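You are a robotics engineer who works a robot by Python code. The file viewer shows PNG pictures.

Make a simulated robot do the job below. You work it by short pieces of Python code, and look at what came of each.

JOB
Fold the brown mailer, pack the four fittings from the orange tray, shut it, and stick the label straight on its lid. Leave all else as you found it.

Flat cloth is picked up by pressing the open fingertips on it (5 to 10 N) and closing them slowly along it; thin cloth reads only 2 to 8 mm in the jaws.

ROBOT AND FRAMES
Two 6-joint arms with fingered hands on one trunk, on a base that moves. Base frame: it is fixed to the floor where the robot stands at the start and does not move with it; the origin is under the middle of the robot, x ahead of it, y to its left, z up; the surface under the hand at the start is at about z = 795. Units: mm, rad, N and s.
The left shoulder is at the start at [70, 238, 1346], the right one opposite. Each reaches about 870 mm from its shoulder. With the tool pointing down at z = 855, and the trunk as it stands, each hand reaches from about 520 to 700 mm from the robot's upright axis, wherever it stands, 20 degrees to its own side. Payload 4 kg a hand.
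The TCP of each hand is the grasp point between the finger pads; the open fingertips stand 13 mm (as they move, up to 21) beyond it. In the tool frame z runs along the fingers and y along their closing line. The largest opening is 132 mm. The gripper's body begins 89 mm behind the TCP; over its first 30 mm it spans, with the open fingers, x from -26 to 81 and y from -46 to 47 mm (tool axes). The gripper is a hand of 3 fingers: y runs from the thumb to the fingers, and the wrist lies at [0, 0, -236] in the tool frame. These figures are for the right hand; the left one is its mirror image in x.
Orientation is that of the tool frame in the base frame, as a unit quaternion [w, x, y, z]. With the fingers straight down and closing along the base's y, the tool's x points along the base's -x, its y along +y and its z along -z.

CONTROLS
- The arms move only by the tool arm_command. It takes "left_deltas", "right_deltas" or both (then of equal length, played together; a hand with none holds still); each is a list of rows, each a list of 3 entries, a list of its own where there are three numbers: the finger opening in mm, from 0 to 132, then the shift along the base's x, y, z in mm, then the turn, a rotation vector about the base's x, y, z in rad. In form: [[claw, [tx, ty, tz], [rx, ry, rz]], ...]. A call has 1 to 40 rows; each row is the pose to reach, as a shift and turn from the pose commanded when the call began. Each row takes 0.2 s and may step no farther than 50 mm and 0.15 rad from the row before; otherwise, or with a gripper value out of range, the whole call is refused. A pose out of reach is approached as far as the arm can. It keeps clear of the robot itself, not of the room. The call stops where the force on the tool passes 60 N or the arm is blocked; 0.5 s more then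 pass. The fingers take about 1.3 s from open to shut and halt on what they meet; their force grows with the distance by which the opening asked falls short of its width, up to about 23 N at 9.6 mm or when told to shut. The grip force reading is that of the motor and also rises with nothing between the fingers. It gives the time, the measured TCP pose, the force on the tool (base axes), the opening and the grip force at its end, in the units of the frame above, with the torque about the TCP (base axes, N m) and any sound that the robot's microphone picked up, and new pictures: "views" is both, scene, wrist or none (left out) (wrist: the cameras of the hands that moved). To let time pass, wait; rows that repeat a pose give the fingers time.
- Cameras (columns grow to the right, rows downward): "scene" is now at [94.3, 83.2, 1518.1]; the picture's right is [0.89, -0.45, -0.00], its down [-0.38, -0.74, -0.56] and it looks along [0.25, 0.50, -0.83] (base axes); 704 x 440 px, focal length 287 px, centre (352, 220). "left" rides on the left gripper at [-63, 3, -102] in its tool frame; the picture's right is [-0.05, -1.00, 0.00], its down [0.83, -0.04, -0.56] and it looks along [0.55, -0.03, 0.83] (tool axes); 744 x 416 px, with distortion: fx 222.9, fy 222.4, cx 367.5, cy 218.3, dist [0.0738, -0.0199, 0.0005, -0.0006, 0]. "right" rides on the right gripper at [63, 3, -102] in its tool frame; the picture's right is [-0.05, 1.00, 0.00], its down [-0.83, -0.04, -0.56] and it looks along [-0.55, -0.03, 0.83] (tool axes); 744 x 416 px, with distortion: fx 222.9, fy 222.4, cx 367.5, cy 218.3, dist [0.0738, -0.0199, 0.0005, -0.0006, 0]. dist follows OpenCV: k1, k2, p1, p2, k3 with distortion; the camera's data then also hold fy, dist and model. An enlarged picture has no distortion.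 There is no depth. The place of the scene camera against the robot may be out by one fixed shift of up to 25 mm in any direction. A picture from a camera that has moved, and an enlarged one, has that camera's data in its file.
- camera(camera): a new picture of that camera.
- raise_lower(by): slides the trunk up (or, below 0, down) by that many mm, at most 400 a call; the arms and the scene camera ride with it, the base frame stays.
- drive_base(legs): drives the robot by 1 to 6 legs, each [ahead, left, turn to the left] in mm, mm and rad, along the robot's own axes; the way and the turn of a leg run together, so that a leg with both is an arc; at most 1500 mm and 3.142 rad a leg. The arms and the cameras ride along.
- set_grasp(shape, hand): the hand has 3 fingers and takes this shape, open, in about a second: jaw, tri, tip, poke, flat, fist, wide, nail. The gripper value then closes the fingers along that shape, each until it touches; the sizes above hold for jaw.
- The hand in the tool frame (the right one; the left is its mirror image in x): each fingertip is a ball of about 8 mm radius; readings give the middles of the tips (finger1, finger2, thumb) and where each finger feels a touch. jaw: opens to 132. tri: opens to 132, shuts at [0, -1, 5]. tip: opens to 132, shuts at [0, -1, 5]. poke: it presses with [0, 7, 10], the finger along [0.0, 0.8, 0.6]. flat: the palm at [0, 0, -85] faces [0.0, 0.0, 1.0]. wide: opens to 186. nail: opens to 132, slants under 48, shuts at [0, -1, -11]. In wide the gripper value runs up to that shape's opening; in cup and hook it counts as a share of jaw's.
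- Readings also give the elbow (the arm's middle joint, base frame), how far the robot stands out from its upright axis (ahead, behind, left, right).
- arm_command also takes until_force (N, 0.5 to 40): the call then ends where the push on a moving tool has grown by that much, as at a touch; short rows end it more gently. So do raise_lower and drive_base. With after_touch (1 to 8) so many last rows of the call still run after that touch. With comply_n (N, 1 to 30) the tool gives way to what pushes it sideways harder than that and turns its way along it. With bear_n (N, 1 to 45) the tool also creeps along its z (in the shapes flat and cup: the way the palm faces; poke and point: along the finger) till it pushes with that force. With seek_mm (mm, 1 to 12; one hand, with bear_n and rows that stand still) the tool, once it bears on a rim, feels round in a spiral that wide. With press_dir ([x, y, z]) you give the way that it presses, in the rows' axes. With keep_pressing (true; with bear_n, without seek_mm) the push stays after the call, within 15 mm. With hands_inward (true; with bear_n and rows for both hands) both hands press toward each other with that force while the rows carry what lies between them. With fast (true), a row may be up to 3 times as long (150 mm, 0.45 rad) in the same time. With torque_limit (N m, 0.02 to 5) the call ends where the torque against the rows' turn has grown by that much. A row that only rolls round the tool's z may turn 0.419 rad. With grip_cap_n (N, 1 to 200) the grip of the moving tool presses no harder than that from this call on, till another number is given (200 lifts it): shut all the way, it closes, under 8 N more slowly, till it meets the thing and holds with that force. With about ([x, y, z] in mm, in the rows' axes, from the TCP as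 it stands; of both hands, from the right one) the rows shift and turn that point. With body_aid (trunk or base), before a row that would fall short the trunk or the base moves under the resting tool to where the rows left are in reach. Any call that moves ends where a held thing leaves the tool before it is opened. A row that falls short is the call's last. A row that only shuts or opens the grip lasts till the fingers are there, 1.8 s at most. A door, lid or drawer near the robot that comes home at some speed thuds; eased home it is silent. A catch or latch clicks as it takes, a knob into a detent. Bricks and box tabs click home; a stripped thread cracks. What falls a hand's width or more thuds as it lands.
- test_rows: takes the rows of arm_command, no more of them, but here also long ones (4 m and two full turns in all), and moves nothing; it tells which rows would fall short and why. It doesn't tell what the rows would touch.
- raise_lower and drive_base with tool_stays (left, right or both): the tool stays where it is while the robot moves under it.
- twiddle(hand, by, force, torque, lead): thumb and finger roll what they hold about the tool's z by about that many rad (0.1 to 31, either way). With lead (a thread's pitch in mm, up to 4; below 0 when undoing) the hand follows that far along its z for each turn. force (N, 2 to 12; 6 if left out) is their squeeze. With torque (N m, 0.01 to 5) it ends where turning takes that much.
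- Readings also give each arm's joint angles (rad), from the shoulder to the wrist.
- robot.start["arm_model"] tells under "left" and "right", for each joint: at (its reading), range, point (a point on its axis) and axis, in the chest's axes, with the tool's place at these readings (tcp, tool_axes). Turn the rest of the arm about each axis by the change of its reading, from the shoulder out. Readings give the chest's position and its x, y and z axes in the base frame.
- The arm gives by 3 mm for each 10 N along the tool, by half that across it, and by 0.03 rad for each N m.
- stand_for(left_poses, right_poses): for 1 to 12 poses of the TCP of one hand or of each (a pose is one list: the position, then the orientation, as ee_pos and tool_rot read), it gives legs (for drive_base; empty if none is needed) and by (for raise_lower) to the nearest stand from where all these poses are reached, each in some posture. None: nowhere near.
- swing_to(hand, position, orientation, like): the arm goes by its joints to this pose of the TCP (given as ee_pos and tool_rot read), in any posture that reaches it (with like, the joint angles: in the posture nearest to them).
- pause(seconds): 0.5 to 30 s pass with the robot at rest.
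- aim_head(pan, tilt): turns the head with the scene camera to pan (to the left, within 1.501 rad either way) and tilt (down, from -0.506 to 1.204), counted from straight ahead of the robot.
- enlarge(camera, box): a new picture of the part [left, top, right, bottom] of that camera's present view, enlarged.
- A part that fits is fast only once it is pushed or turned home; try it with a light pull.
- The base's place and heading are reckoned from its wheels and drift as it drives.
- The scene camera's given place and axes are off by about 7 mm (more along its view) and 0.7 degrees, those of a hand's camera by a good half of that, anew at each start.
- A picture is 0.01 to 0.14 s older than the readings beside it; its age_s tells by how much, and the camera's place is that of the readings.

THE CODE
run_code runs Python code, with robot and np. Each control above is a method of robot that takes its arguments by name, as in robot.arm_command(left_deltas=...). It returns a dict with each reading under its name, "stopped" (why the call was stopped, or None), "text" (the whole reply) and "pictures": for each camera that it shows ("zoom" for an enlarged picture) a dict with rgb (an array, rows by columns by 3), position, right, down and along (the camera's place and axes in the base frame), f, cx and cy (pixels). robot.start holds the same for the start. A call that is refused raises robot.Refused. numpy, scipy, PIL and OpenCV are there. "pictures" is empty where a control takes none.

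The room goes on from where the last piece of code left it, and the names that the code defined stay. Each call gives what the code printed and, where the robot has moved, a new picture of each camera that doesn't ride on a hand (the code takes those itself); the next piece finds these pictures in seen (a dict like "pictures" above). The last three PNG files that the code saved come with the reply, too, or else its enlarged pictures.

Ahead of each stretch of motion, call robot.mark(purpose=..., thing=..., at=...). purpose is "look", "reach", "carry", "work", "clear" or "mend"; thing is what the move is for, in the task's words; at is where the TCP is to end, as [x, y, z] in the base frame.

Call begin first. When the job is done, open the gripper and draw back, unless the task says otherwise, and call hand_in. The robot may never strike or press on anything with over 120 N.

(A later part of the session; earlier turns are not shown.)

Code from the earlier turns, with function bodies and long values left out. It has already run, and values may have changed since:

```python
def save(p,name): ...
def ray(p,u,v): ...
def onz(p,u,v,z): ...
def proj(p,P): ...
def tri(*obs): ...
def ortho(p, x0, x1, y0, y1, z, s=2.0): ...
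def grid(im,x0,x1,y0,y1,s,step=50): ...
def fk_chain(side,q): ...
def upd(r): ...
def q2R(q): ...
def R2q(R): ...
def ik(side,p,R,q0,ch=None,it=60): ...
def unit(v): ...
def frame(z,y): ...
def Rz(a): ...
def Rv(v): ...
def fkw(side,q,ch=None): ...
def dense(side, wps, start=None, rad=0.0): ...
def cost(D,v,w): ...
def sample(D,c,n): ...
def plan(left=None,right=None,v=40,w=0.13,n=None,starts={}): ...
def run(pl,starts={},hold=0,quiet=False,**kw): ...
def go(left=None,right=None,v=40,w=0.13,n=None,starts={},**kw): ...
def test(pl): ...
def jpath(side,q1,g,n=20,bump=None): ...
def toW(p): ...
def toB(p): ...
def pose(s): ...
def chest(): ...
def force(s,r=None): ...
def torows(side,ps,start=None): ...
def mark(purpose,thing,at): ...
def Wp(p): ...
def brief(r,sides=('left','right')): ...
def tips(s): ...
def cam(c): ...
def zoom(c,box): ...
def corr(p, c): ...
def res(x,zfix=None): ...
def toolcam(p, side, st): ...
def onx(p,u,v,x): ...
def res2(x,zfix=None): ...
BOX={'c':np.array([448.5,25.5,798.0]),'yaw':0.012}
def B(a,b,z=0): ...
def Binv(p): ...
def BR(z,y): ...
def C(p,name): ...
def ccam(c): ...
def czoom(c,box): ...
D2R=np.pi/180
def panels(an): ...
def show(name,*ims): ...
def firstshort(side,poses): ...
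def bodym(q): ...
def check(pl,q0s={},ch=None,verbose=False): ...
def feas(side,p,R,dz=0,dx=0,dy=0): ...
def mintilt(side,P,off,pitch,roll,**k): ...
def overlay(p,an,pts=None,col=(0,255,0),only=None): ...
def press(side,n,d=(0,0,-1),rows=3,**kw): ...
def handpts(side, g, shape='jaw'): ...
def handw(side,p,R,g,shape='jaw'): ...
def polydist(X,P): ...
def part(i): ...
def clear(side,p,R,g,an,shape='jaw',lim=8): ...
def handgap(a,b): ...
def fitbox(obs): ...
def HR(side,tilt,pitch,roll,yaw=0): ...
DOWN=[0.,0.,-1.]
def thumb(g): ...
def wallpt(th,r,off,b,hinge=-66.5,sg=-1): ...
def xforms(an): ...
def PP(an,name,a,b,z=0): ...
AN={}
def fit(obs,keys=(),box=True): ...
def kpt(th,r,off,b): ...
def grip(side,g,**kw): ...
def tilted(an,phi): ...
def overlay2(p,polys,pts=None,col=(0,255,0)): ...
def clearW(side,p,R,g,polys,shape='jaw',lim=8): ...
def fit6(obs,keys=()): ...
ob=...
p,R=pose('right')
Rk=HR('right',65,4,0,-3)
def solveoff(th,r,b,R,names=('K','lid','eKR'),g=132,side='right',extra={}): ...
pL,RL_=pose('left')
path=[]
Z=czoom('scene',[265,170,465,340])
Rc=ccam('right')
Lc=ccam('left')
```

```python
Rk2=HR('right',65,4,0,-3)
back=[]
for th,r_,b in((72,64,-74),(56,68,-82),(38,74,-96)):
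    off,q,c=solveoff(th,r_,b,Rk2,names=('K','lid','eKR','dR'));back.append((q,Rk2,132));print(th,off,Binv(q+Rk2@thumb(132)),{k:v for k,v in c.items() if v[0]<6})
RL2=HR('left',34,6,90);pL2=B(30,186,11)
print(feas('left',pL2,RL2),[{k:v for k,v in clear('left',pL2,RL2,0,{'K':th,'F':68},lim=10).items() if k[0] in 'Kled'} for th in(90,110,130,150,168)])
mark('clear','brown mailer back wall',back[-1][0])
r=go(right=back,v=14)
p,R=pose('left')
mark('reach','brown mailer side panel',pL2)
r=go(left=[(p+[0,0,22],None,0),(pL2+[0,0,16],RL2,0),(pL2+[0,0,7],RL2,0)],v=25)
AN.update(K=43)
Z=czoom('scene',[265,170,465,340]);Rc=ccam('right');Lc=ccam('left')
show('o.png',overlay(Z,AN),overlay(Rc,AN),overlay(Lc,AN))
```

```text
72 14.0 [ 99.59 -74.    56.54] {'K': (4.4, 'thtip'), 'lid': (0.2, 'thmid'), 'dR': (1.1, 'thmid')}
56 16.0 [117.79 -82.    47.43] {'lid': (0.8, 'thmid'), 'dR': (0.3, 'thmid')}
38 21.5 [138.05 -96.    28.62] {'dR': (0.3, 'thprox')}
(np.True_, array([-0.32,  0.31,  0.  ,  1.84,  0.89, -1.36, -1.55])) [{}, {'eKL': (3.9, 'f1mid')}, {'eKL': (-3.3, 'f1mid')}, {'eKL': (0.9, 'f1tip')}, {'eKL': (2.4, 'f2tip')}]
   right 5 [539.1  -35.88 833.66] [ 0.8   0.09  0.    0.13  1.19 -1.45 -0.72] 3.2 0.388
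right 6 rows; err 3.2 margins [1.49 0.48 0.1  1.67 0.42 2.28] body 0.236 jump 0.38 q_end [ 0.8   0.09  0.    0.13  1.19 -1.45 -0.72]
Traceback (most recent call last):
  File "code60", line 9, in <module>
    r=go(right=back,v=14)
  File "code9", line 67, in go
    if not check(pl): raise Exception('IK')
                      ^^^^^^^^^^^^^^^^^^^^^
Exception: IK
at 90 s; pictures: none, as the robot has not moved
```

```python
back=[]
for th,r_,b,yw in((72,62,-74,-2),(56,62,-82,0),(39,62,-92,2)):
    Rx=HR('right',65,4,0,yw);off,q,c=solveoff(th,r_,b,Rx,names=('K','lid','eKR','dR'));back.append((q,Rx,132))
mark('clear','brown mailer back wall',back[-1][0])
r=go(right=back,v=14)
RL2=HR('left',36,6,90);pL2=B(27,191,11)
p,R=pose('left')
mark('reach','brown mailer side panel',pL2)
r=go(left=[(p+[0,0,22],None,0),(pL2+[0,0,16],RL2,0),(pL2+[0,0,8],RL2,0)],v=25)
AN.update(K=43)
Z=czoom('scene',[265,170,465,340]);Rc=ccam('right');Lc=ccam('left')
show('o.png',overlay(Z,AN),overlay(Rc,AN),overlay(Lc,AN))
```

```text
right 6 rows; err 0.0 margins [1.48 0.48 0.57 1.62 0.43 2.5 ] body 0.238 jump 0.11 q_end [ 0.53  0.11  0.    0.6   1.24 -1.46 -0.51]
t 92.2 stopped: None
  left [350.2  99.9 804.9] F [-5.5  4.2 28.6] M [-0.31  0.41 -0.12] w 0.0 gf 4.7
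  right [527.6 -38.9 826.7] F [ 0.4  0.1 -0.5] M [ 0.01 -0.    0.05] w 130.5 gf 0.1
  > left_touch: [[-15.5, 7.4, 12.9], -, [-1.9, 1.0, 3.6]]
left 7 rows; err 0.0 margins [0.82 0.31 0.63 1.89 0.52 1.34] body 0.064 jump 0.09 q_end [-0.33  0.37  0.    1.85  0.97 -1.35 -1.55]
t 94.1 stopped: None
  left [340.9 240.4 808.6] F [ 1.1 -1.5  6.8] M [-0.14  0.1  -0.01] w 0.0 gf 4.8
  right [528.7 -40.1 824.6] F [0.5 0.1 0.1] M [ 0.01  0.01 -0.02] w 131.3 gf 0.1
  > left_touch: [[-13.0, 5.0, 11.3], -, -]
at 94 s; pictures: scene, o.png
```

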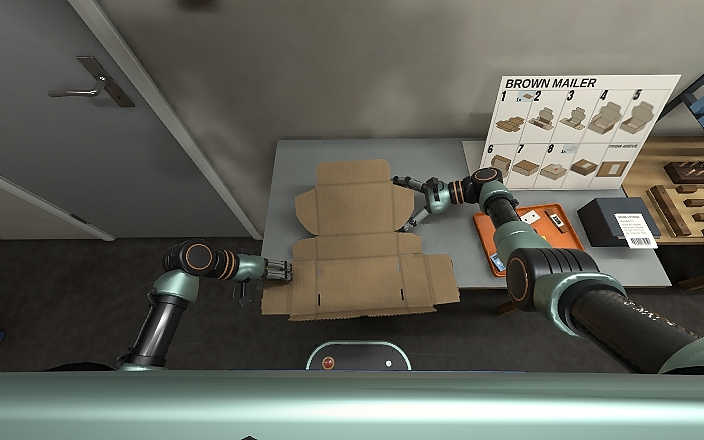

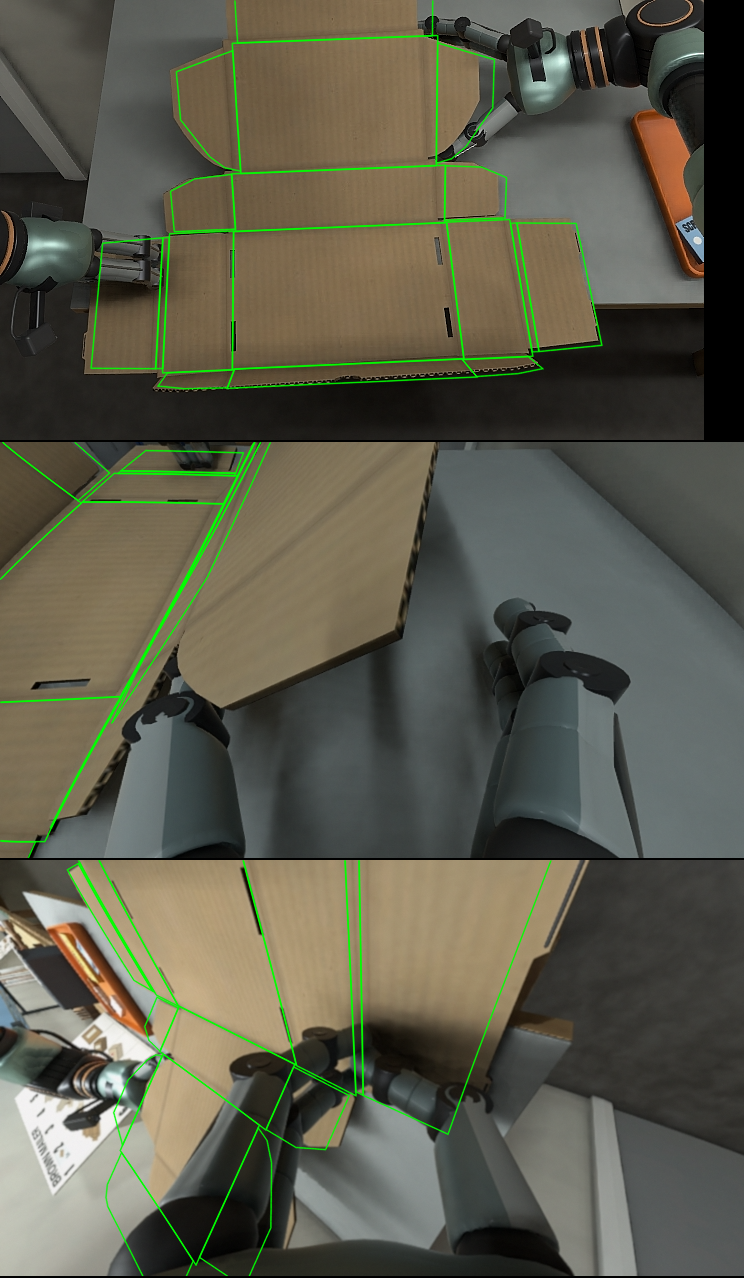

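```python
ob=[(Z,438.5,250.5,'base',35,-100.5),(Z,448,322,'base',-35,-100.5),(Z,234,336,'base',-35,100.5),(Z,597,344,'iR',-60,-237),(Z,84,372,'iL',-60,237),(Z,537,364,'eFR',-112,-166),(Z,153,389,'eFL',-112,166),
(Z,499,216,'eKR',69,-166),(Z,226,41,'lid',256,96),(Z,170,70,'dL',231,150),(Rc,402,196,'dR',231,-150),(Rc,223,267,'dR',184,-150),(Rc,62,243,'base',35,-100.5)]
fit(ob,['F','K','lid','dR'])
mark('work','brown mailer side panel',pose('left')[0])
r=press('left',27,rows=4,keep_pressing=True)
pL,RL_=pose('left');print(Binv(tips('left')))
path=[]
for th,r_,b,yw,pt in((45,62,-88,2,4),(58,66,-80,0,4),(72,78,-70,-2,4),(86,95,-55,-3,4),(100,106,-40,-3,4),(115,108,-35,-3,4),(130,108,-35,-3,4),(145,108,-35,-3,4),(157,108,-35,-3,4),(167,108,-35,-3,4)):
    Rx=HR('right',65,pt,0,yw);off,q,c=solveoff(th,r_,b,Rx,names=('K','lid','eKR','dR'),extra={'F':69});path.append((q,Rx,132))
    print(th,off,q,{k:v for k,v in c.items() if v[0]<6},{k:v for k,v in clear('left',pL,RL_,0,{'K':th,'F':68},lim=5).items() if k[0] in 'Kled'})
check(plan(right=path,v=10))
```

```text
box [321.4   54.22 798.  ] 0.062 {'F': 68, 'K': 39, 'lid': -5, 'dR': -3} res [1.3 1.2 0.7 1.9 1.8 1.1 1.  0.4 1.  2.  2.4 1.2 4.2]
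t 95.4 stopped: None
  left [340.1 242.5 805.2] F [-2.5  2.6 25.7] M [-0.33  0.21  0.  ] w 0.0 gf 11.8
  right [529.4 -39.3 825.3] F [-0.3  0.3  0.2] M [ 0.02 -0.02  0.01] w 130.5 gf 0.0
  > left_mean force: [-1.31, 1.73, 21.5]
  > left_touch: [[-14.6, 7.9, 13.0], [7.0, 5.8, 8.2], -]
  > right_mean force: [0.02, -0.15, 0.29]
[[ 17.76 176.09   7.29]
 [ 42.45 178.86   8.04]
 [ 30.62 183.15   8.03]]
45 21.0 [526.57 -27.74 834.04] {'K': (4.0, 'thmid'), 'eKR': (4.2, 'thmid'), 'dR': (0.3, 'thmid')} {}
58 16.5 [516.39 -17.74 852.27] {'K': (4.8, 'thmid'), 'lid': (0.3, 'thmid'), 'dR': (0.2, 'thmid')} {}
72 14.5 [504.64  -5.84 874.75] {'lid': (0.4, 'thmid'), 'dR': (2.0, 'thmid')} {}
86 12.0 [484.39   9.24 898.98] {'lid': (0.1, 'thmid')} {}
100 10.0 [456.35  22.53 911.17] {'lid': (0.1, 'thmid')} {}
115 8.5 [426.72  25.7  906.52] {'lid': (0.2, 'thtip')} {'eKL': (2.9, 'f1mid')}
130 8.5 [401.8   24.16 893.24] {'lid': (0.1, 'thtip')} {'eKL': (-1.8, 'f1mid')}
145 9.0 [381.44  22.9  874.36] {'lid': (0.4, 'thtip')} {'eKL': (0.2, 'f1tip')}
157 9.0 [368.87  22.12 855.53] {'lid': (0.2, 'thtip')} {'eKL': (1.8, 'f1tip')}
167 9.0 [361.58  21.66 838.11] {'lid': (0.0, 'thtip')} {'eKL': (2.6, 'f2tip')}
right 27 rows; err 0.0 margins [1.07 0.4  0.63 1.63 0.35 2.53] body 0.157 jump 0.07 q_end [-0.08  0.01  0.    1.46  1.13 -1.57 -0.28]
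at 95 s; pictures: scene
```

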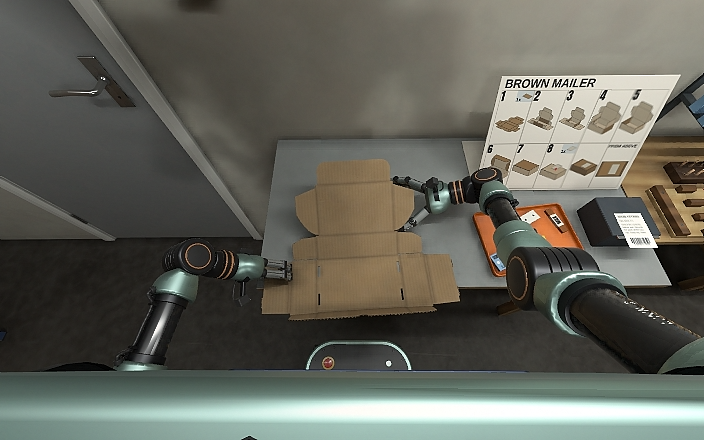

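```python
pL,RL_=pose('left')
mark('work','brown mailer side panel',pL+[0,4,0])
r=go(left=[(pL+[0,4,0],Rv([-5*D2R,0,0])@RL_,0)],n=3,bear_n=27,press_dir=DOWN,keep_pressing=True)
print(Binv(tips('left')))
mark('work','brown mailer back wall',path[7][0])
r=go(right=path[:8],v=13,hold=2)
AN.update(K=145,lid=0,dR=0)
Z=czoom('scene',[265,190,465,372]);Rc=ccam('right');Lc=ccam('left')
show('o.png',overlay(Z,AN),overlay(Rc,AN),overlay(Lc,AN))
```

```text
left 3 rows; err 0.0 margins [0.82 0.77 0.72 1.75 0.7  1.36] body 0.529 jump 0.06 q_end [-0.33  0.4   0.    1.75  1.12 -1.29 -1.64]
t 96.6 stopped: None
  left [341.  242.3 805.4] F [-1.8 -3.3 24.8] M [-0.39  0.12  0.01] w 0.0 gf 20.1
  right [529.1 -40.8 825.1] F [-0.2 -0.5  0.2] M [ 0.01 -0.   -0.01] w 130.5 gf 0.1
  > left_touch: [[-14.9, 8.0, 13.0], [7.2, 5.7, 9.9], -]
[[ 19.31 176.27   8.21]
 [ 43.29 178.67   8.87]
 [ 30.76 183.43  10.64]]
right 18 rows; err 0.0 margins [1.11 0.39 0.63 1.64 0.35 2.53] body 0.152 jump 0.09 q_end [-0.04 -0.    0.    1.54  1.13 -1.62 -0.18]
t 101.1 stopped: None
  left [338.1 243.3 802.9] F [-5.5 -2.  25.2] M [-0.44  0.15 -0.17] w 0.0 gf 5.2
  right [379.   22.2 874.2] F [ 1.7 -2.2 -0.2] M [-0.05 -0.07  0.16] w 131.2 gf 0.0
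  > left_mean force: [-4.69, -3.36, 25.38]
  > left_touch: [[-13.9, 12.1, 15.3], [7.3, 8.6, 13.8], [-2.5, 1.0, 4.5]]
  > right_mean force: [2.89, -1.7, -0.69]
  > right_touch: [-, -, [4.8, -82.7, 10.1]]
at 101 s; pictures: scene, o.png
```

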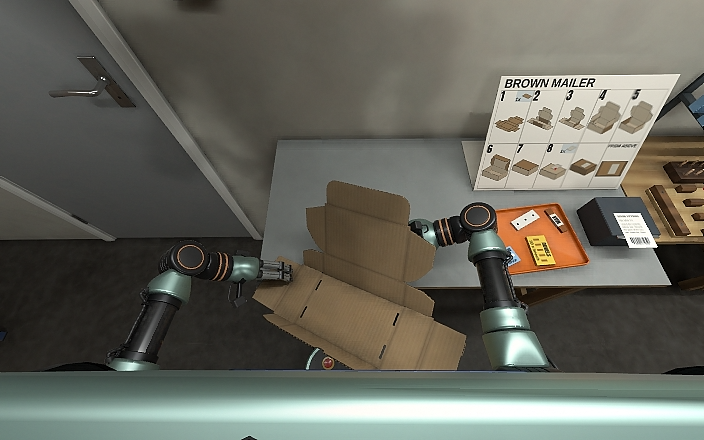

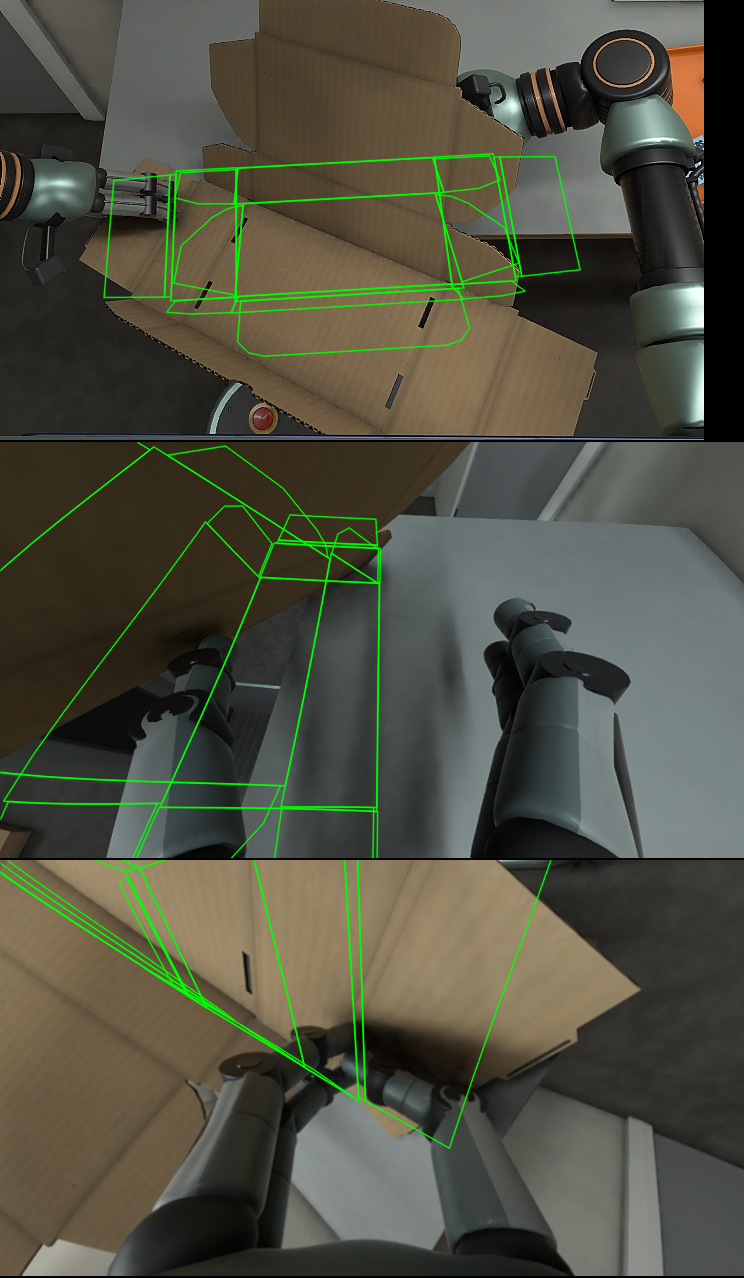

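```python
BOX['c'][:2]=[250,90];BOX['yaw']=-0.42;AN.update(K=65,F=68)
ob=[(Z,426.5,313,'base',35,-100.5),(Z,394,391,'base',-35,-100.5),(Z,204,294,'base',-35,100.5),(Z,240,230,'base',35,100.5),(Z,597,353,'iR',60,-237),(Z,80,258,'iL',-60,237),(Z,105,304,'eFL',-112,166),
(Z,513,306,'eKR',69,-166),(Z,209,44,'dL',231,150),(Z,523,141,'dR',231,-150),(Z,458,88,'lid',256,-96),(Z,254,40,'lid',256,96),(Z,203,147,'eKL',112,166),(Lc,641,129,'iL',-60,237),(Lc,246,113,'base',-35,100.5)]
x6=fit6(ob,['F','K','lid'])
print(tips('right'),tips('left'))
Zw=czoom('scene',[235,165,495,372]);save(Zw,'o.png')
```

```text
c [240.77  83.7  850.77] yaw,roll,pitch deg [-28.09 -16.81   8.8 ] {'F': np.float64(41.0), 'K': np.float64(74.0), 'lid': np.float64(-8.0)} [ 4.7  7.2  8.8  5.1  2.3  6.2  9.5  1.2  2.1  1.4  3.7  4.7  0.6  9.
 42.2]
[[450.64  40.35 887.67]
 [453.51  30.38 866.7 ]
 [304.13  17.09 867.24]] [[327.24 228.71 804.5 ]
 [349.74 231.91 805.28]
 [337.45 239.06 806.89]]
at 101 s; pictures: o.png
```

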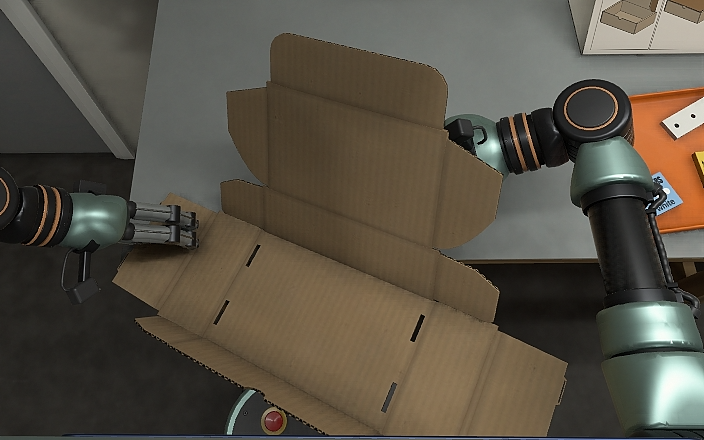

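```python
ob[-1]=(Lc,246,112,'base',35,100.5)
ob+=[(Zw,163,193,'iL',60,237),(Zw,217,211,'oL',67,171),(Zw,160,311,'oL',-67,171),(Zw,531,333,'oR',67,-171),(Zw,498,325,'oR',67,-107)][2:3]
x6=fit6(ob,['F','K','lid','oL'])
def polys6(x,keys):
    an=dict(AN);an.update(zip(keys,x[6:]));Rb=Rz(x[3]/100)@Rv([x[4]/100,x[5]/100,0])
    return {n:P@Rb.T+x[:3] for n,P in panels(an).items()}
PW=polys6(x6,['F','K','lid','oL'])
for n in('base','iL','oL','iR','lid'):print(n,PW[n].round(0).tolist())
show('o.png',overlay2(Zw,PW),overlay2(Rc,PW),overlay2(Lc,PW))
print(clearW('right',*pose('right'),132,PW))
```

```text
c [234.72  82.14 845.08] yaw,roll,pitch deg [-26.31 -16.81  -0.19] {'F': np.float64(66.0), 'K': np.float64(59.0), 'lid': np.float64(-1.0), 'oL': np.float64(9.0)} [0.6 0.3 1.9 1.5 0.5 2.3 0.1 0.7 2.2 0.9 2.6 4.5 0.3 2.  2.7 4.4]
base [[130.0, 20.0, 876.0], [249.0, -39.0, 876.0], [340.0, 144.0, 814.0], [221.0, 203.0, 814.0]]
iL [[255.0, 264.0, 804.0], [283.0, 316.0, 795.0], [391.0, 263.0, 796.0], [368.0, 209.0, 804.0]]
oL [[220.0, 204.0, 814.0], [248.0, 260.0, 805.0], [368.0, 201.0, 805.0], [340.0, 144.0, 814.0]]
iR [[103.0, -42.0, 896.0], [80.0, -95.0, 913.0], [188.0, -148.0, 914.0], [216.0, -98.0, 897.0]]
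lid [[288.0, -30.0, 923.0], [363.0, -32.0, 1028.0], [445.0, 133.0, 972.0], [370.0, 135.0, 868.0]]
{'K': (6.0, 'thtip')}
at 101 s; pictures: o.png
```

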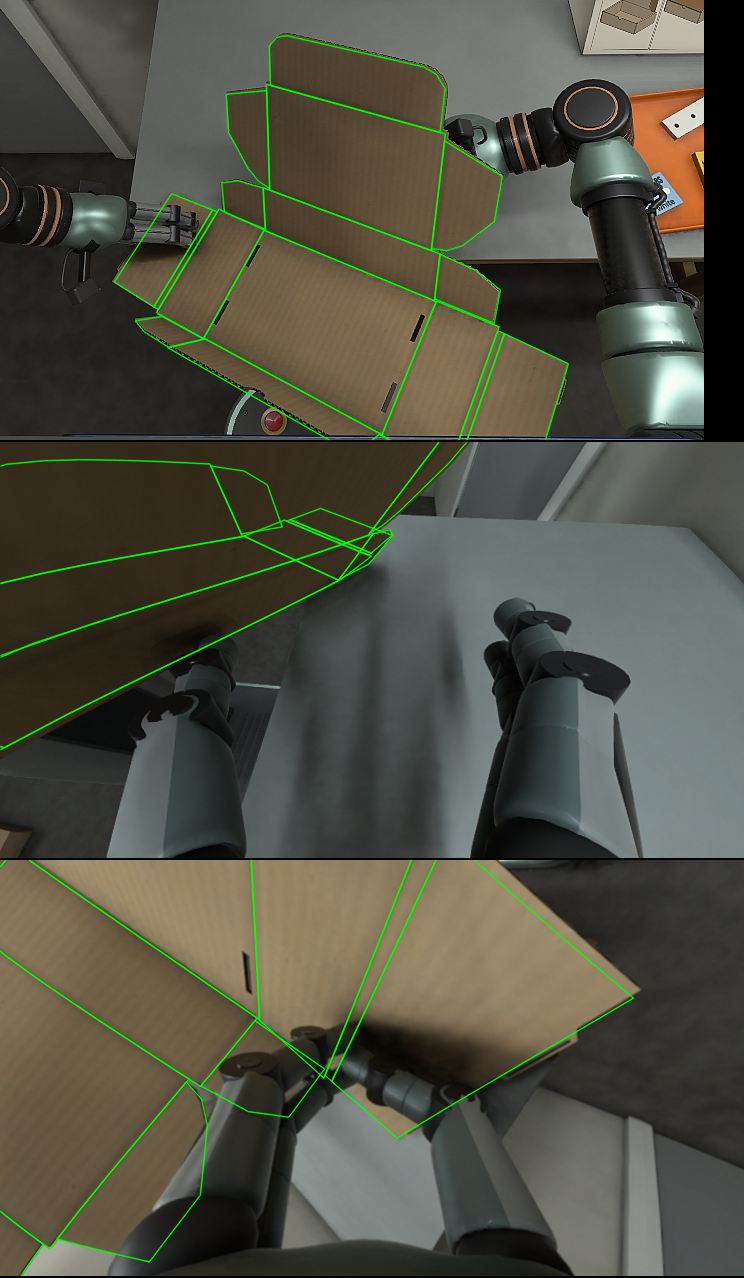

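```python
p,R=pose('right')
mark('mend','brown mailer',p+[35,-165,-10])
r=go(right=[(p+[22,-10,-12],R,132),(p+[38,-60,-25],R,132),(p+[35,-165,-10],R,132)],v=14)
Zw=czoom('scene',[235,165,495,372]);Rc=ccam('right');Lc=ccam('left')
show('o.png',overlay2(Zw,PW),overlay2(Rc,PW),overlay2(Lc,PW))
```

```text
right 14 rows; err 0.0 margins [1.15 0.42 1.03 1.39 0.33 2.66] body 0.175 jump 0.06 q_end [ 0.12  0.37  0.    1.23  1.47 -1.67 -0.34]
t 105.1 stopped: None
  left [338.7 243.6 802.8] F [-4.4 -1.2 27.7] M [-0.47  0.12 -0.07] w 0.0 gf 5.1
  right [ 416.1 -139.7  864.4] F [-0.4  0.8  0.7] M [-0.01  0.02  0.  ] w 130.4 gf 0.2
  > left_touch: [[-12.2, 12.2, 15.1], [6.6, 8.6, 13.6], [-2.7, 1.3, 5.0]]
at 105 s; pictures: scene, o.png
```

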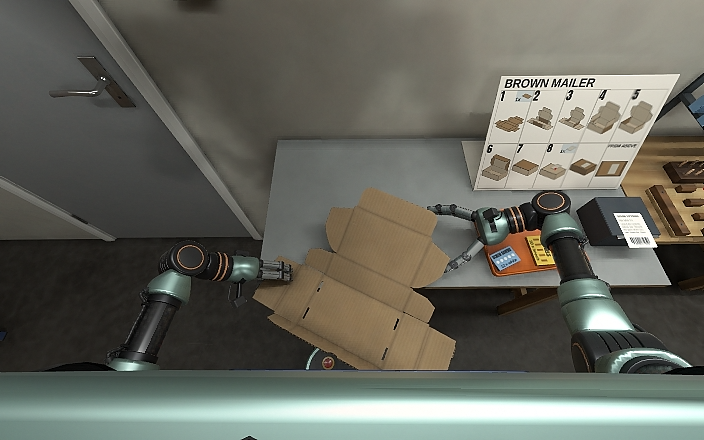

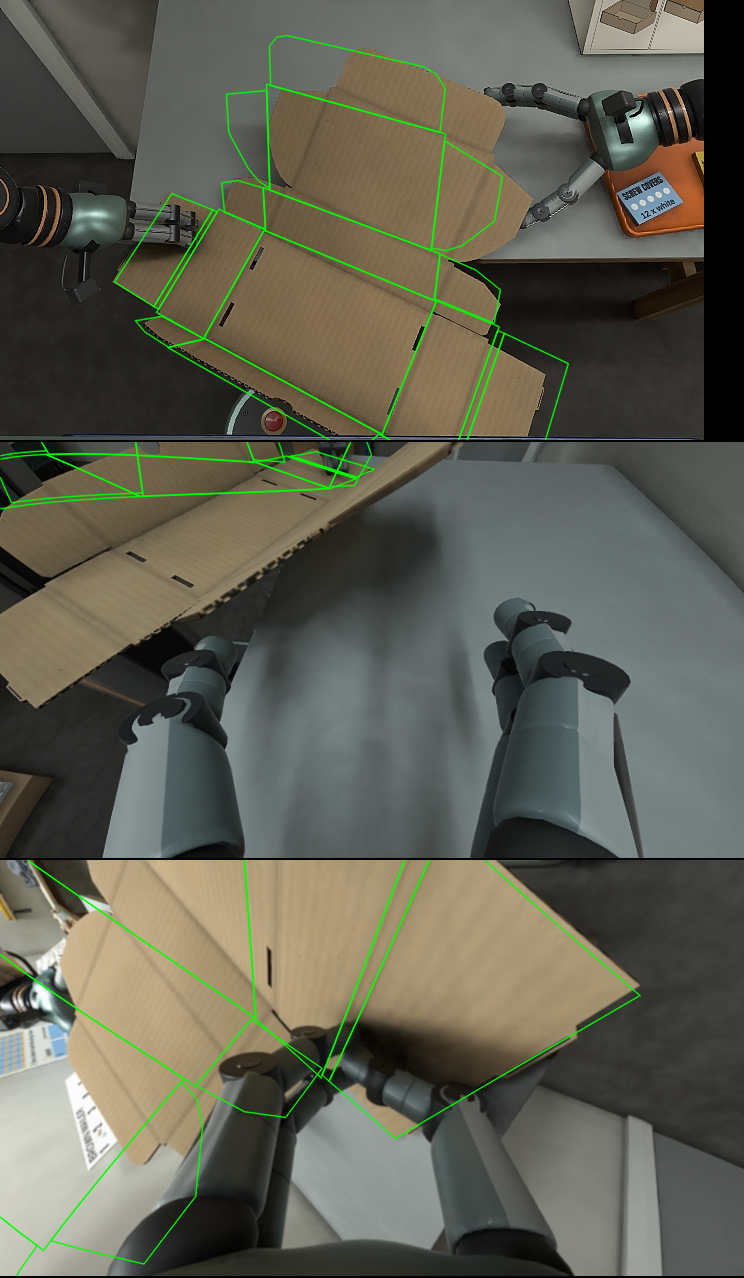

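```python
AN.update(K=38,F=66,lid=-2,oL=0)
ob=[(Zw,417.5,338,'base',35,-100.5),(Zw,392,401,'base',-35,-100.5),(Zw,227,314,'base',-35,100.5),(Zw,256.5,258,'base',35,100.5),(Zw,544,375,'iR',60,-237),(Zw,114,279,'iL',-60,237),(Zw,144,323,'eFL',-112,166),
(Zw,488,335,'eKR',69,-166),(Zw,279,120,'dL',231,150),(Zw,532,197,'dR',231,-150),(Zw,497,166,'lid',256,-96),(Zw,330,100,'lid',256,96),(Rc,183,140,'base',35,-100.5),(Rc,136,114,'base',-35,-100.5),(Rc,36,267,'iR',60,-237),(Rc,308,54,'base',35,100.5),(Lc,269,105,'base',35,100.5)]
x6=fit6(ob,['F','K','lid'])
PW=polys6(x6,['F','K','lid'])
for n in('base','iL','iR','lid','dR','eKR'):print(n,PW[n].round(0).tolist())
show('o.png',overlay2(Zw,PW),overlay2(Rc,PW))
```

```text
c [233.9   72.89 800.37] yaw,roll,pitch deg [-24.99   0.04   4.03] {'F': np.float64(66.0), 'K': np.float64(67.0), 'lid': np.float64(-46.0)} [ 3.5  5.3  3.5  4.5  3.9  4.4  1.8  2.3 19.9 12.5  9.   1.3  2.7  3.8
  3.   3.1  1.3]
base [[129.0, 4.0, 805.0], [249.0, -52.0, 796.0], [339.0, 142.0, 796.0], [219.0, 198.0, 805.0]]
iL [[252.0, 260.0, 805.0], [280.0, 313.0, 805.0], [388.0, 262.0, 796.0], [366.0, 207.0, 796.0]]
iR [[102.0, -61.0, 805.0], [80.0, -117.0, 804.0], [188.0, -167.0, 796.0], [216.0, -115.0, 796.0]]
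lid [[279.0, -54.0, 850.0], [390.0, -106.0, 886.0], [472.0, 68.0, 887.0], [360.0, 120.0, 850.0]]
dR [[281.0, -55.0, 851.0], [278.0, -70.0, 852.0], [283.0, -88.0, 855.0], [305.0, -126.0, 866.0], [346.0, -145.0, 879.0], [384.0, -103.0, 884.0]]
eKR [[251.0, -51.0, 798.0], [225.0, -106.0, 798.0], [243.0, -114.0, 836.0], [258.0, -94.0, 847.0], [275.0, -62.0, 849.0]]
at 105 s; pictures: o.png
```

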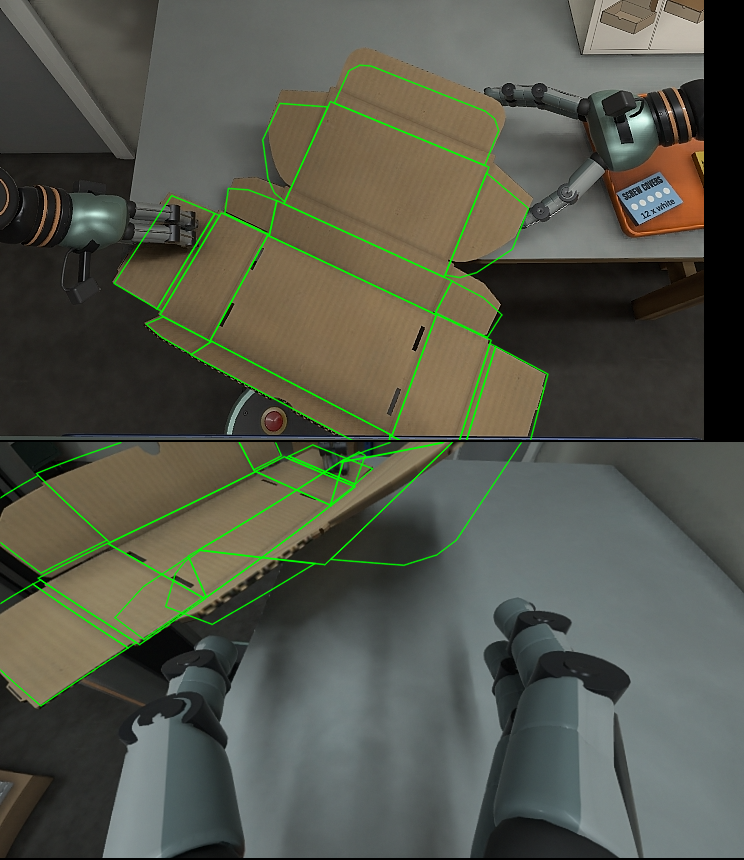

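```python
ob=[o for o in ob if o[3] not in('dL','lid')]+[(Zw,500,304,'eKR',112,-166),(Zw,281,90,'dL',231,150)]
x6=fit6(ob,['F','K'])
PW=polys6(x6,['F','K'])
for n in('base','iL','iR','lid','dR','eKR'):print(n,PW[n].round(0).tolist())
show('o.png',overlay2(Zw,PW),overlay2(Rc,PW),overlay2(Lc,PW))
```

```text
c [234.41  74.64 799.45] yaw,roll,pitch deg [-25.3    0.63   1.27] {'F': np.float64(68.0), 'K': np.float64(37.0)} [1.7 2.8 1.9 2.5 1.8 3.2 0.9 3.  2.3 4.1 3.7 4.8 2.5 3.1 2.1 2.2]
base [[129.0, 6.0, 800.0], [249.0, -50.0, 797.0], [340.0, 143.0, 799.0], [220.0, 200.0, 802.0]]
iL [[253.0, 262.0, 803.0], [281.0, 315.0, 803.0], [390.0, 263.0, 801.0], [367.0, 208.0, 800.0]]
iR [[102.0, -59.0, 799.0], [79.0, -114.0, 798.0], [187.0, -165.0, 795.0], [215.0, -113.0, 796.0]]
lid [[298.0, -62.0, 833.0], [394.0, -108.0, 904.0], [476.0, 65.0, 906.0], [380.0, 112.0, 835.0]]
dR [[300.0, -63.0, 834.0], [297.0, -78.0, 836.0], [300.0, -95.0, 843.0], [317.0, -131.0, 863.0], [353.0, -148.0, 889.0], [389.0, -106.0, 900.0]]
eKR [[251.0, -50.0, 798.0], [225.0, -105.0, 798.0], [257.0, -120.0, 823.0], [276.0, -102.0, 830.0], [294.0, -70.0, 832.0]]
at 105 s; pictures: o.png
```

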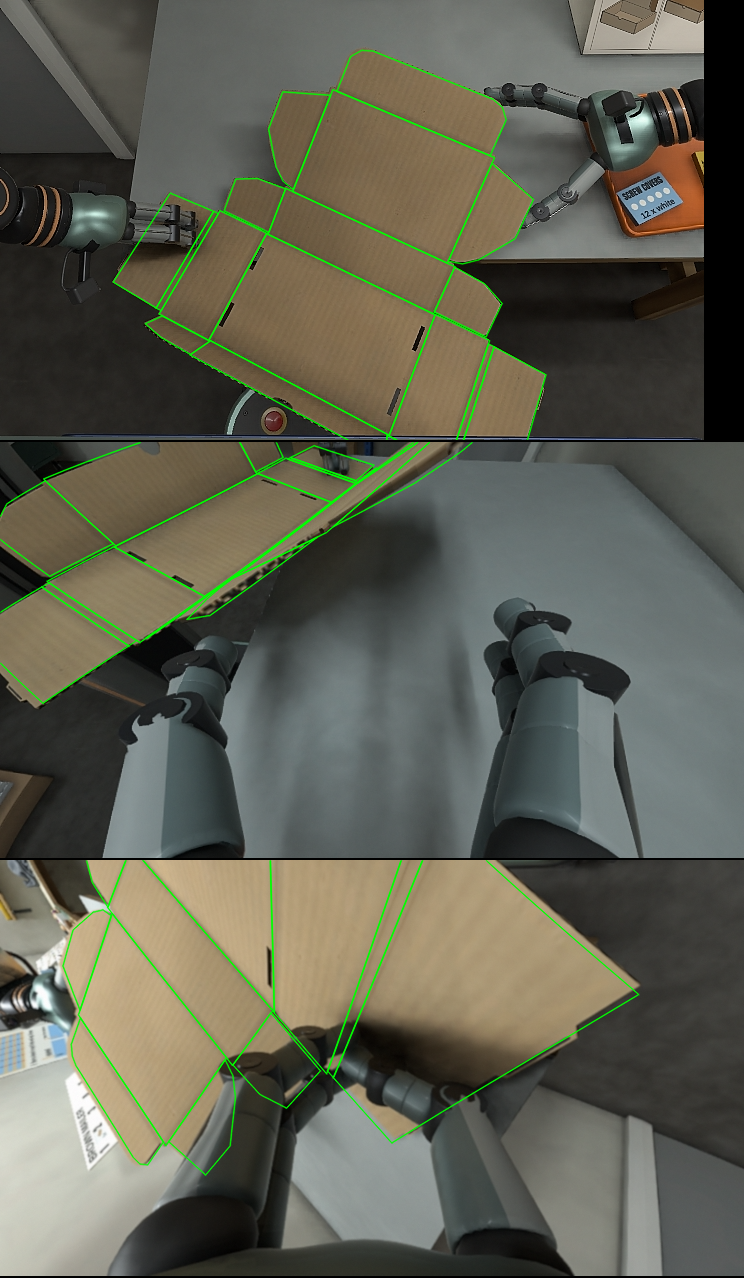

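```python
BOX['c'][:]=[234.4,74.6,798];BOX['yaw']=-25.3*D2R;AN.update(F=68,K=37,lid=-1,dR=0,oL=0)
Rr=HR('right',64,1,0,0)
Rr0=HR('right',64,2,0,-14)
w=[(B(100,-215,42)-Rr0@thumb(132),Rr0,132),(B(60,-190,30)-Rr@thumb(132),Rr,132),(B(58,-97,20)-Rr@thumb(132),Rr,132),(B(66,-97,15)-Rr@thumb(132),Rr,132)]
pl=plan(right=w,v=25);check(pl)
for q in pl['right']: print(q[0],clear('right',*q,AN,lim=10))
piv=np.array([338,236,0.])
def swing(p,R,deg,n=8): return [(piv+Rz(d*D2R)@(p-piv),Rz(d*D2R)@R,132) for d in np.linspace(0,deg,n+1)[1:]]
sw=swing(w[-1][0],Rr,27.5)
check(plan(right=w+sw,v=25));print(sw[-1][0])
```

```text
right 11 rows; err 0.0 margins [0.48 0.66 0.76 0.99 0.42 2.67] body 0.42 jump 0.17 q_end [-0.51  0.26  0.    1.71  1.5  -0.99 -0.18]
[ 393.47 -148.17  860.32] {}
[ 370.81 -156.63  856.24] {}
[ 348.16 -165.09  852.16] {}
[ 325.51 -173.55  848.09] {}
[ 303.58 -179.55  843.66] {}
[ 286.9  -167.77  836.73] {}
[ 275.55 -153.89  830.67] {}
[ 285.49 -131.63  828.05] {}
[ 295.44 -109.37  825.43] {'table': (10.0, 'f2tip')}
[305.38 -87.11 822.81] {'table': (7.3, 'f2tip')}
[318.73 -76.83 816.19] {'base': (5.7, 'thtip'), 'K': (2.4, 'thtip'), 'eKR': (4.5, 'thtip'), 'dR': (9.0, 'f1prox'), 'oR': (8.4, 'thtip'), 'table': (0.7, 'f2tip')}
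right 17 rows; err 0.0 margins [0.49 0.54 0.76 0.99 0.42 2.64] body 0.298 jump 0.19 q_end [ 0.28  0.14  0.    0.95  1.24 -1.53 -0.36]
[465.36 -50.38 816.19]
at 105 s; pictures: none, as the robot has not moved
```

```python
Rr=HR('right',64,3.5,0,0)
w=[(B(100,-215,42)-Rr0@thumb(132),Rr0,132),(B(60,-190,30)-Rr@thumb(132),Rr,132),(B(58,-97,20)-Rr@thumb(132),Rr,132),(B(66,-97,15)-Rr@thumb(132),Rr,132)]
mark('mend','brown mailer',w[-1][0])
r=go(right=w,v=25)
r=press('left',13,rows=4,keep_pressing=True)
sw=swing(w[-1][0],Rr,14,4)
mark('mend','brown mailer',sw[-1][0])
r=go(right=sw,v=8,until_force=6)
Zw=czoom('scene',[235,165,495,372]);Rc=ccam('right')
c0,y0=BOX['c'].copy(),BOX['yaw']
BOX['c']=piv+Rz(13.4*D2R)@(c0-piv);BOX['yaw']=y0+13.4*D2R
show('o.png',overlay(Zw,AN),overlay(Rc,AN))
```

```text
right 11 rows; err 0.0 margins [0.46 0.66 0.74 0.98 0.42 2.62] body 0.419 jump 0.18 q_end [-0.53  0.26  0.    1.74  1.49 -0.97 -0.21]
t 108.2 stopped: None
  left [338.7 243.6 802.7] F [-3.8 -0.8 26.9] M [-0.44  0.1  -0.06] w 0.0 gf 5.3
  right [316.7 -79.4 818.9] F [1.2 0.8 0.2] M [ 0.02  0.02 -0.01] w 130.4 gf 0.0
  > left_touch: [[-13.3, 11.6, 15.3], [6.5, 8.8, 14.3], [-2.3, 1.1, 4.4]]
t 109.3 stopped: None
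  left [338.8 243.5 804.1] F [-2.3 -3.6 15.4] M [-0.26  0.02 -0.02] w 0.0 gf 5.1
  right [317.9 -79.3 820.2] F [ 0.  -1.3  0.8] M [-0.   -0.01 -0.06] w 130.4 gf 0.0
  > left_mean force: [-1.85, -4.29, 16.66]
  > left_touch: [[-13.1, 11.1, 15.1], [7.7, 9.0, 12.6], [-1.6, 2.0, 5.5]]
  > right_mean force: [-0.05, -0.12, -0.19]
right 10 rows; err 0.0 margins [0.66 0.63 0.8  1.37 0.72 2.77] body 0.391 jump 0.04 q_end [-0.15  0.23  0.    1.45  1.4  -1.28 -0.23]
t 112.9 stopped: None
  left [340.8 245.2 805.3] F [ 0.7 -2.2 12.4] M [-0.17  0.02  0.06] w 0.0 gf 5.0
  right [394.9 -70.5 818.9] F [-2.3  1.2  4.2] M [ 0.18  0.44 -0.07] w 131.9 gf 0.1
  > left_touch: [[-15.3, 10.0, 15.0], [7.3, 5.7, 10.1], -]
  > right_touch: [[19.5, 37.2, -73.1], -, [-6.0, -73.8, 6.6]]
at 113 s; pictures: scene, o.png
```

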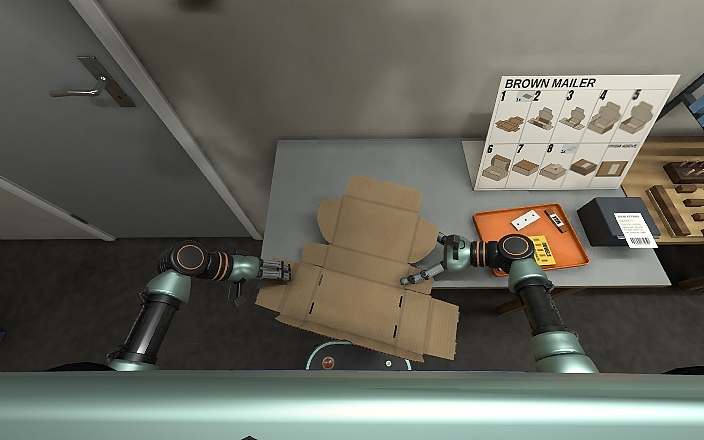

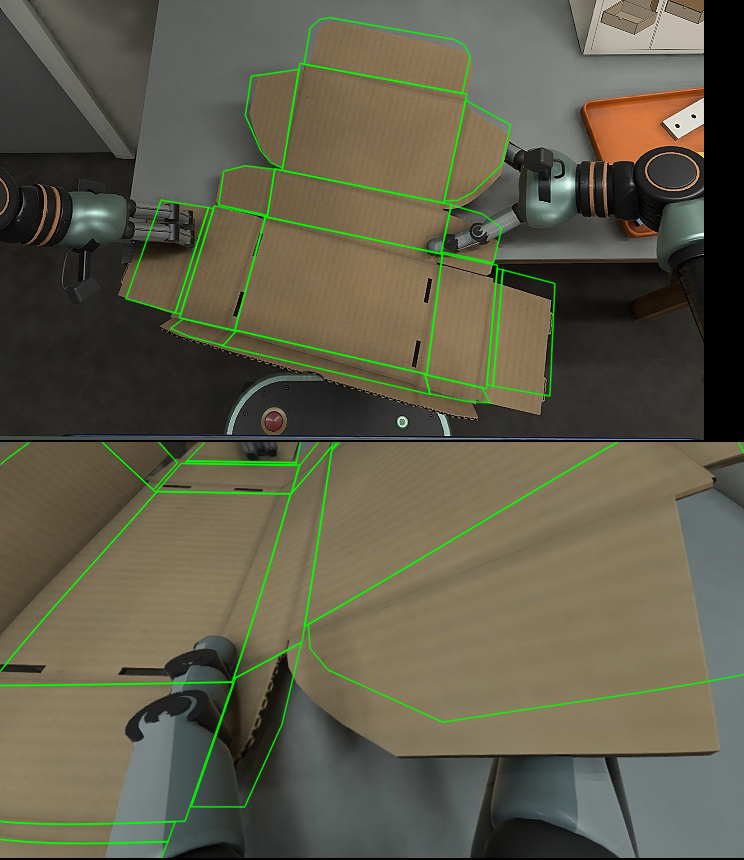

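```python
ob=[(Zw,428.5,290,'base',35,-100.5),(Zw,416,353,'base',-35,-100.5),(Zw,239.5,304,'base',-35,100.5),(Zw,257.5,244,'base',35,100.5),(Zw,551,299,'iR',60,-237),(Zw,541,415,'iR',-60,-237),(Zw,119,294,'iL',-60,237),(Zw,161,325,'eFL',-112,166),(Zw,477,419,'eFR',-112,-166),
(Zw,491,275,'eKR',69,-166),(Rc,718,308,'dR',231,-150),(Rc,399,313,'dR',184,-150),(Rc,715,41,'lid',256,-96),(Zw,301,67,'lid',256,96)]
x6=fit6(ob,['F','K','oR'])
PW=polys6(x6,['F','K','oR'])
for n in('base','iL','iR','K','eKR'):print(n,PW[n].round(0).tolist())
print(tips('right')[2],clearW('right',*pose('right'),132,PW))
show('o.png',overlay2(Zw,PW),overlay2(Rc,PW),overlay2(ccam('left'),PW))
```

```text
c [267.13  62.46 801.02] yaw,roll,pitch deg [-14.67   0.04  -0.61] {'F': np.float64(69.0), 'K': np.float64(29.0), 'oR': np.float64(-0.0)} [0.5 0.4 0.7 2.  1.2 0.7 0.3 1.1 1.5 1.1 3.3 3.2 3.5 6.9]
base [[176.0, -24.0, 800.0], [304.0, -58.0, 802.0], [359.0, 149.0, 802.0], [230.0, 183.0, 800.0]]
iL [[251.0, 250.0, 800.0], [269.0, 307.0, 801.0], [385.0, 277.0, 802.0], [373.0, 218.0, 802.0]]
iR [[161.0, -93.0, 800.0], [149.0, -152.0, 800.0], [265.0, -182.0, 801.0], [283.0, -125.0, 802.0]]
K [[305.0, -56.0, 802.0], [356.0, -69.0, 831.0], [410.0, 134.0, 832.0], [358.0, 147.0, 802.0]]
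eKR [[307.0, -57.0, 803.0], [292.0, -116.0, 803.0], [328.0, -125.0, 824.0], [344.0, -104.0, 830.0], [356.0, -69.0, 831.0]]
[321.29 -52.09 814.01] {'K': (-7.2, 'thtip'), 'eKR': (-4.5, 'thtip'), 'dR': (-2.6, 'f1prox')}
at 113 s; pictures: o.png
```

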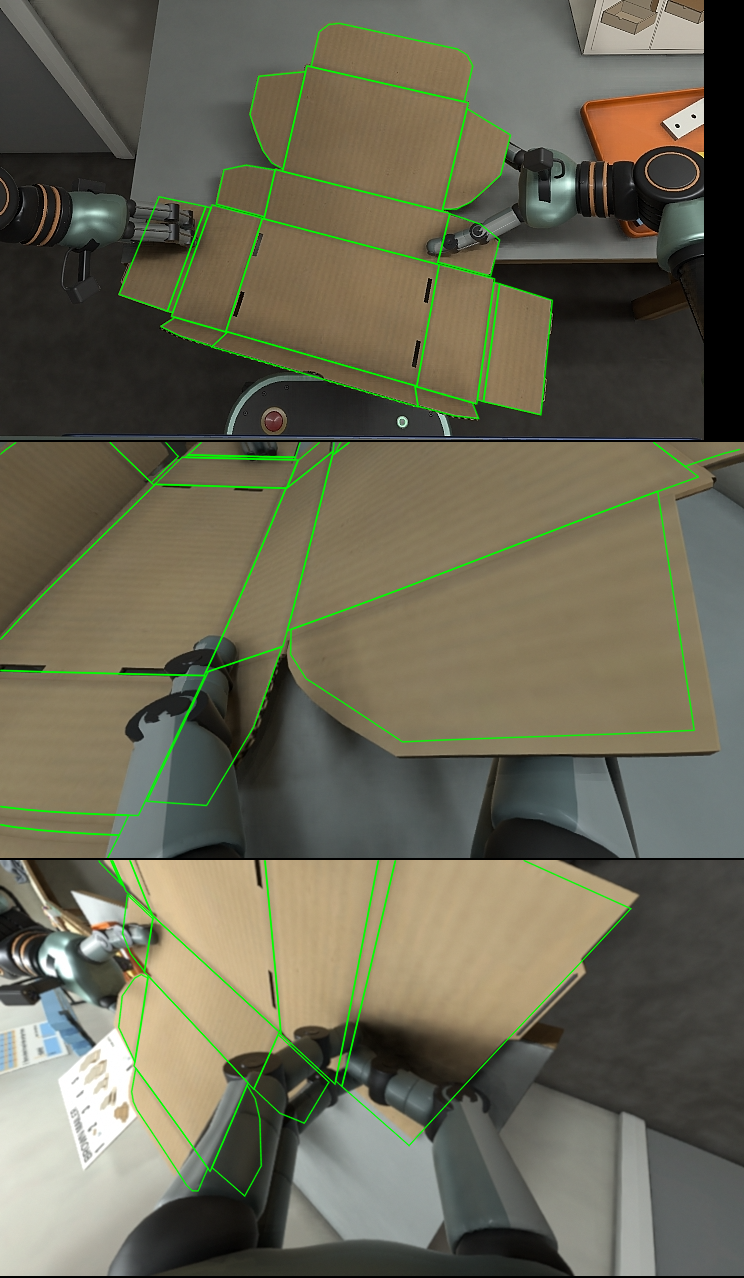

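```python
p,R=pose('right');piv=np.array([341,238,0.])
sw=swing(p,R,16.0,4)
mark('mend','brown mailer',sw[-1][0])
r=go(right=sw,v=8,until_force=6)
Zw=czoom('scene',[235,165,495,372]);Rc=ccam('right')
BOX['c']=np.array([318,47,798.]);BOX['yaw']=0.011;AN.update(K=30,F=68)
show('o.png',overlay(Zw,AN),overlay(Rc,AN))
```

```text
right 11 rows; err 0.0 margins [1.05 0.52 0.82 1.48 0.46 2.57] body 0.28 jump 0.08 q_end [ 0.35  0.12  0.    0.86  1.22 -1.54 -0.43]
t 114.6 stopped: stopped in row 4 (right hand): the force on the tool changed by as much as was asked; the commanded pose now lies on the row's line, as far along as the tool got
  left [340.6 245.5 805.4] F [ 1.2 -0.9 12.5] M [-0.17  0.06  0.12] w 0.0 gf 5.2
  right [410.4 -67.9 819.4] F [-6.4  1.3  5.4] M [ 0.2   0.55 -0.01] w 131.4 gf 0.0
  > left_touch: [[-15.4, 10.2, 15.0], [6.5, 4.8, 9.3], -]
  > right_touch: [[18.9, 34.8, -75.4], -, [-6.1, -72.9, 5.6]]
at 115 s; pictures: scene, o.png
```

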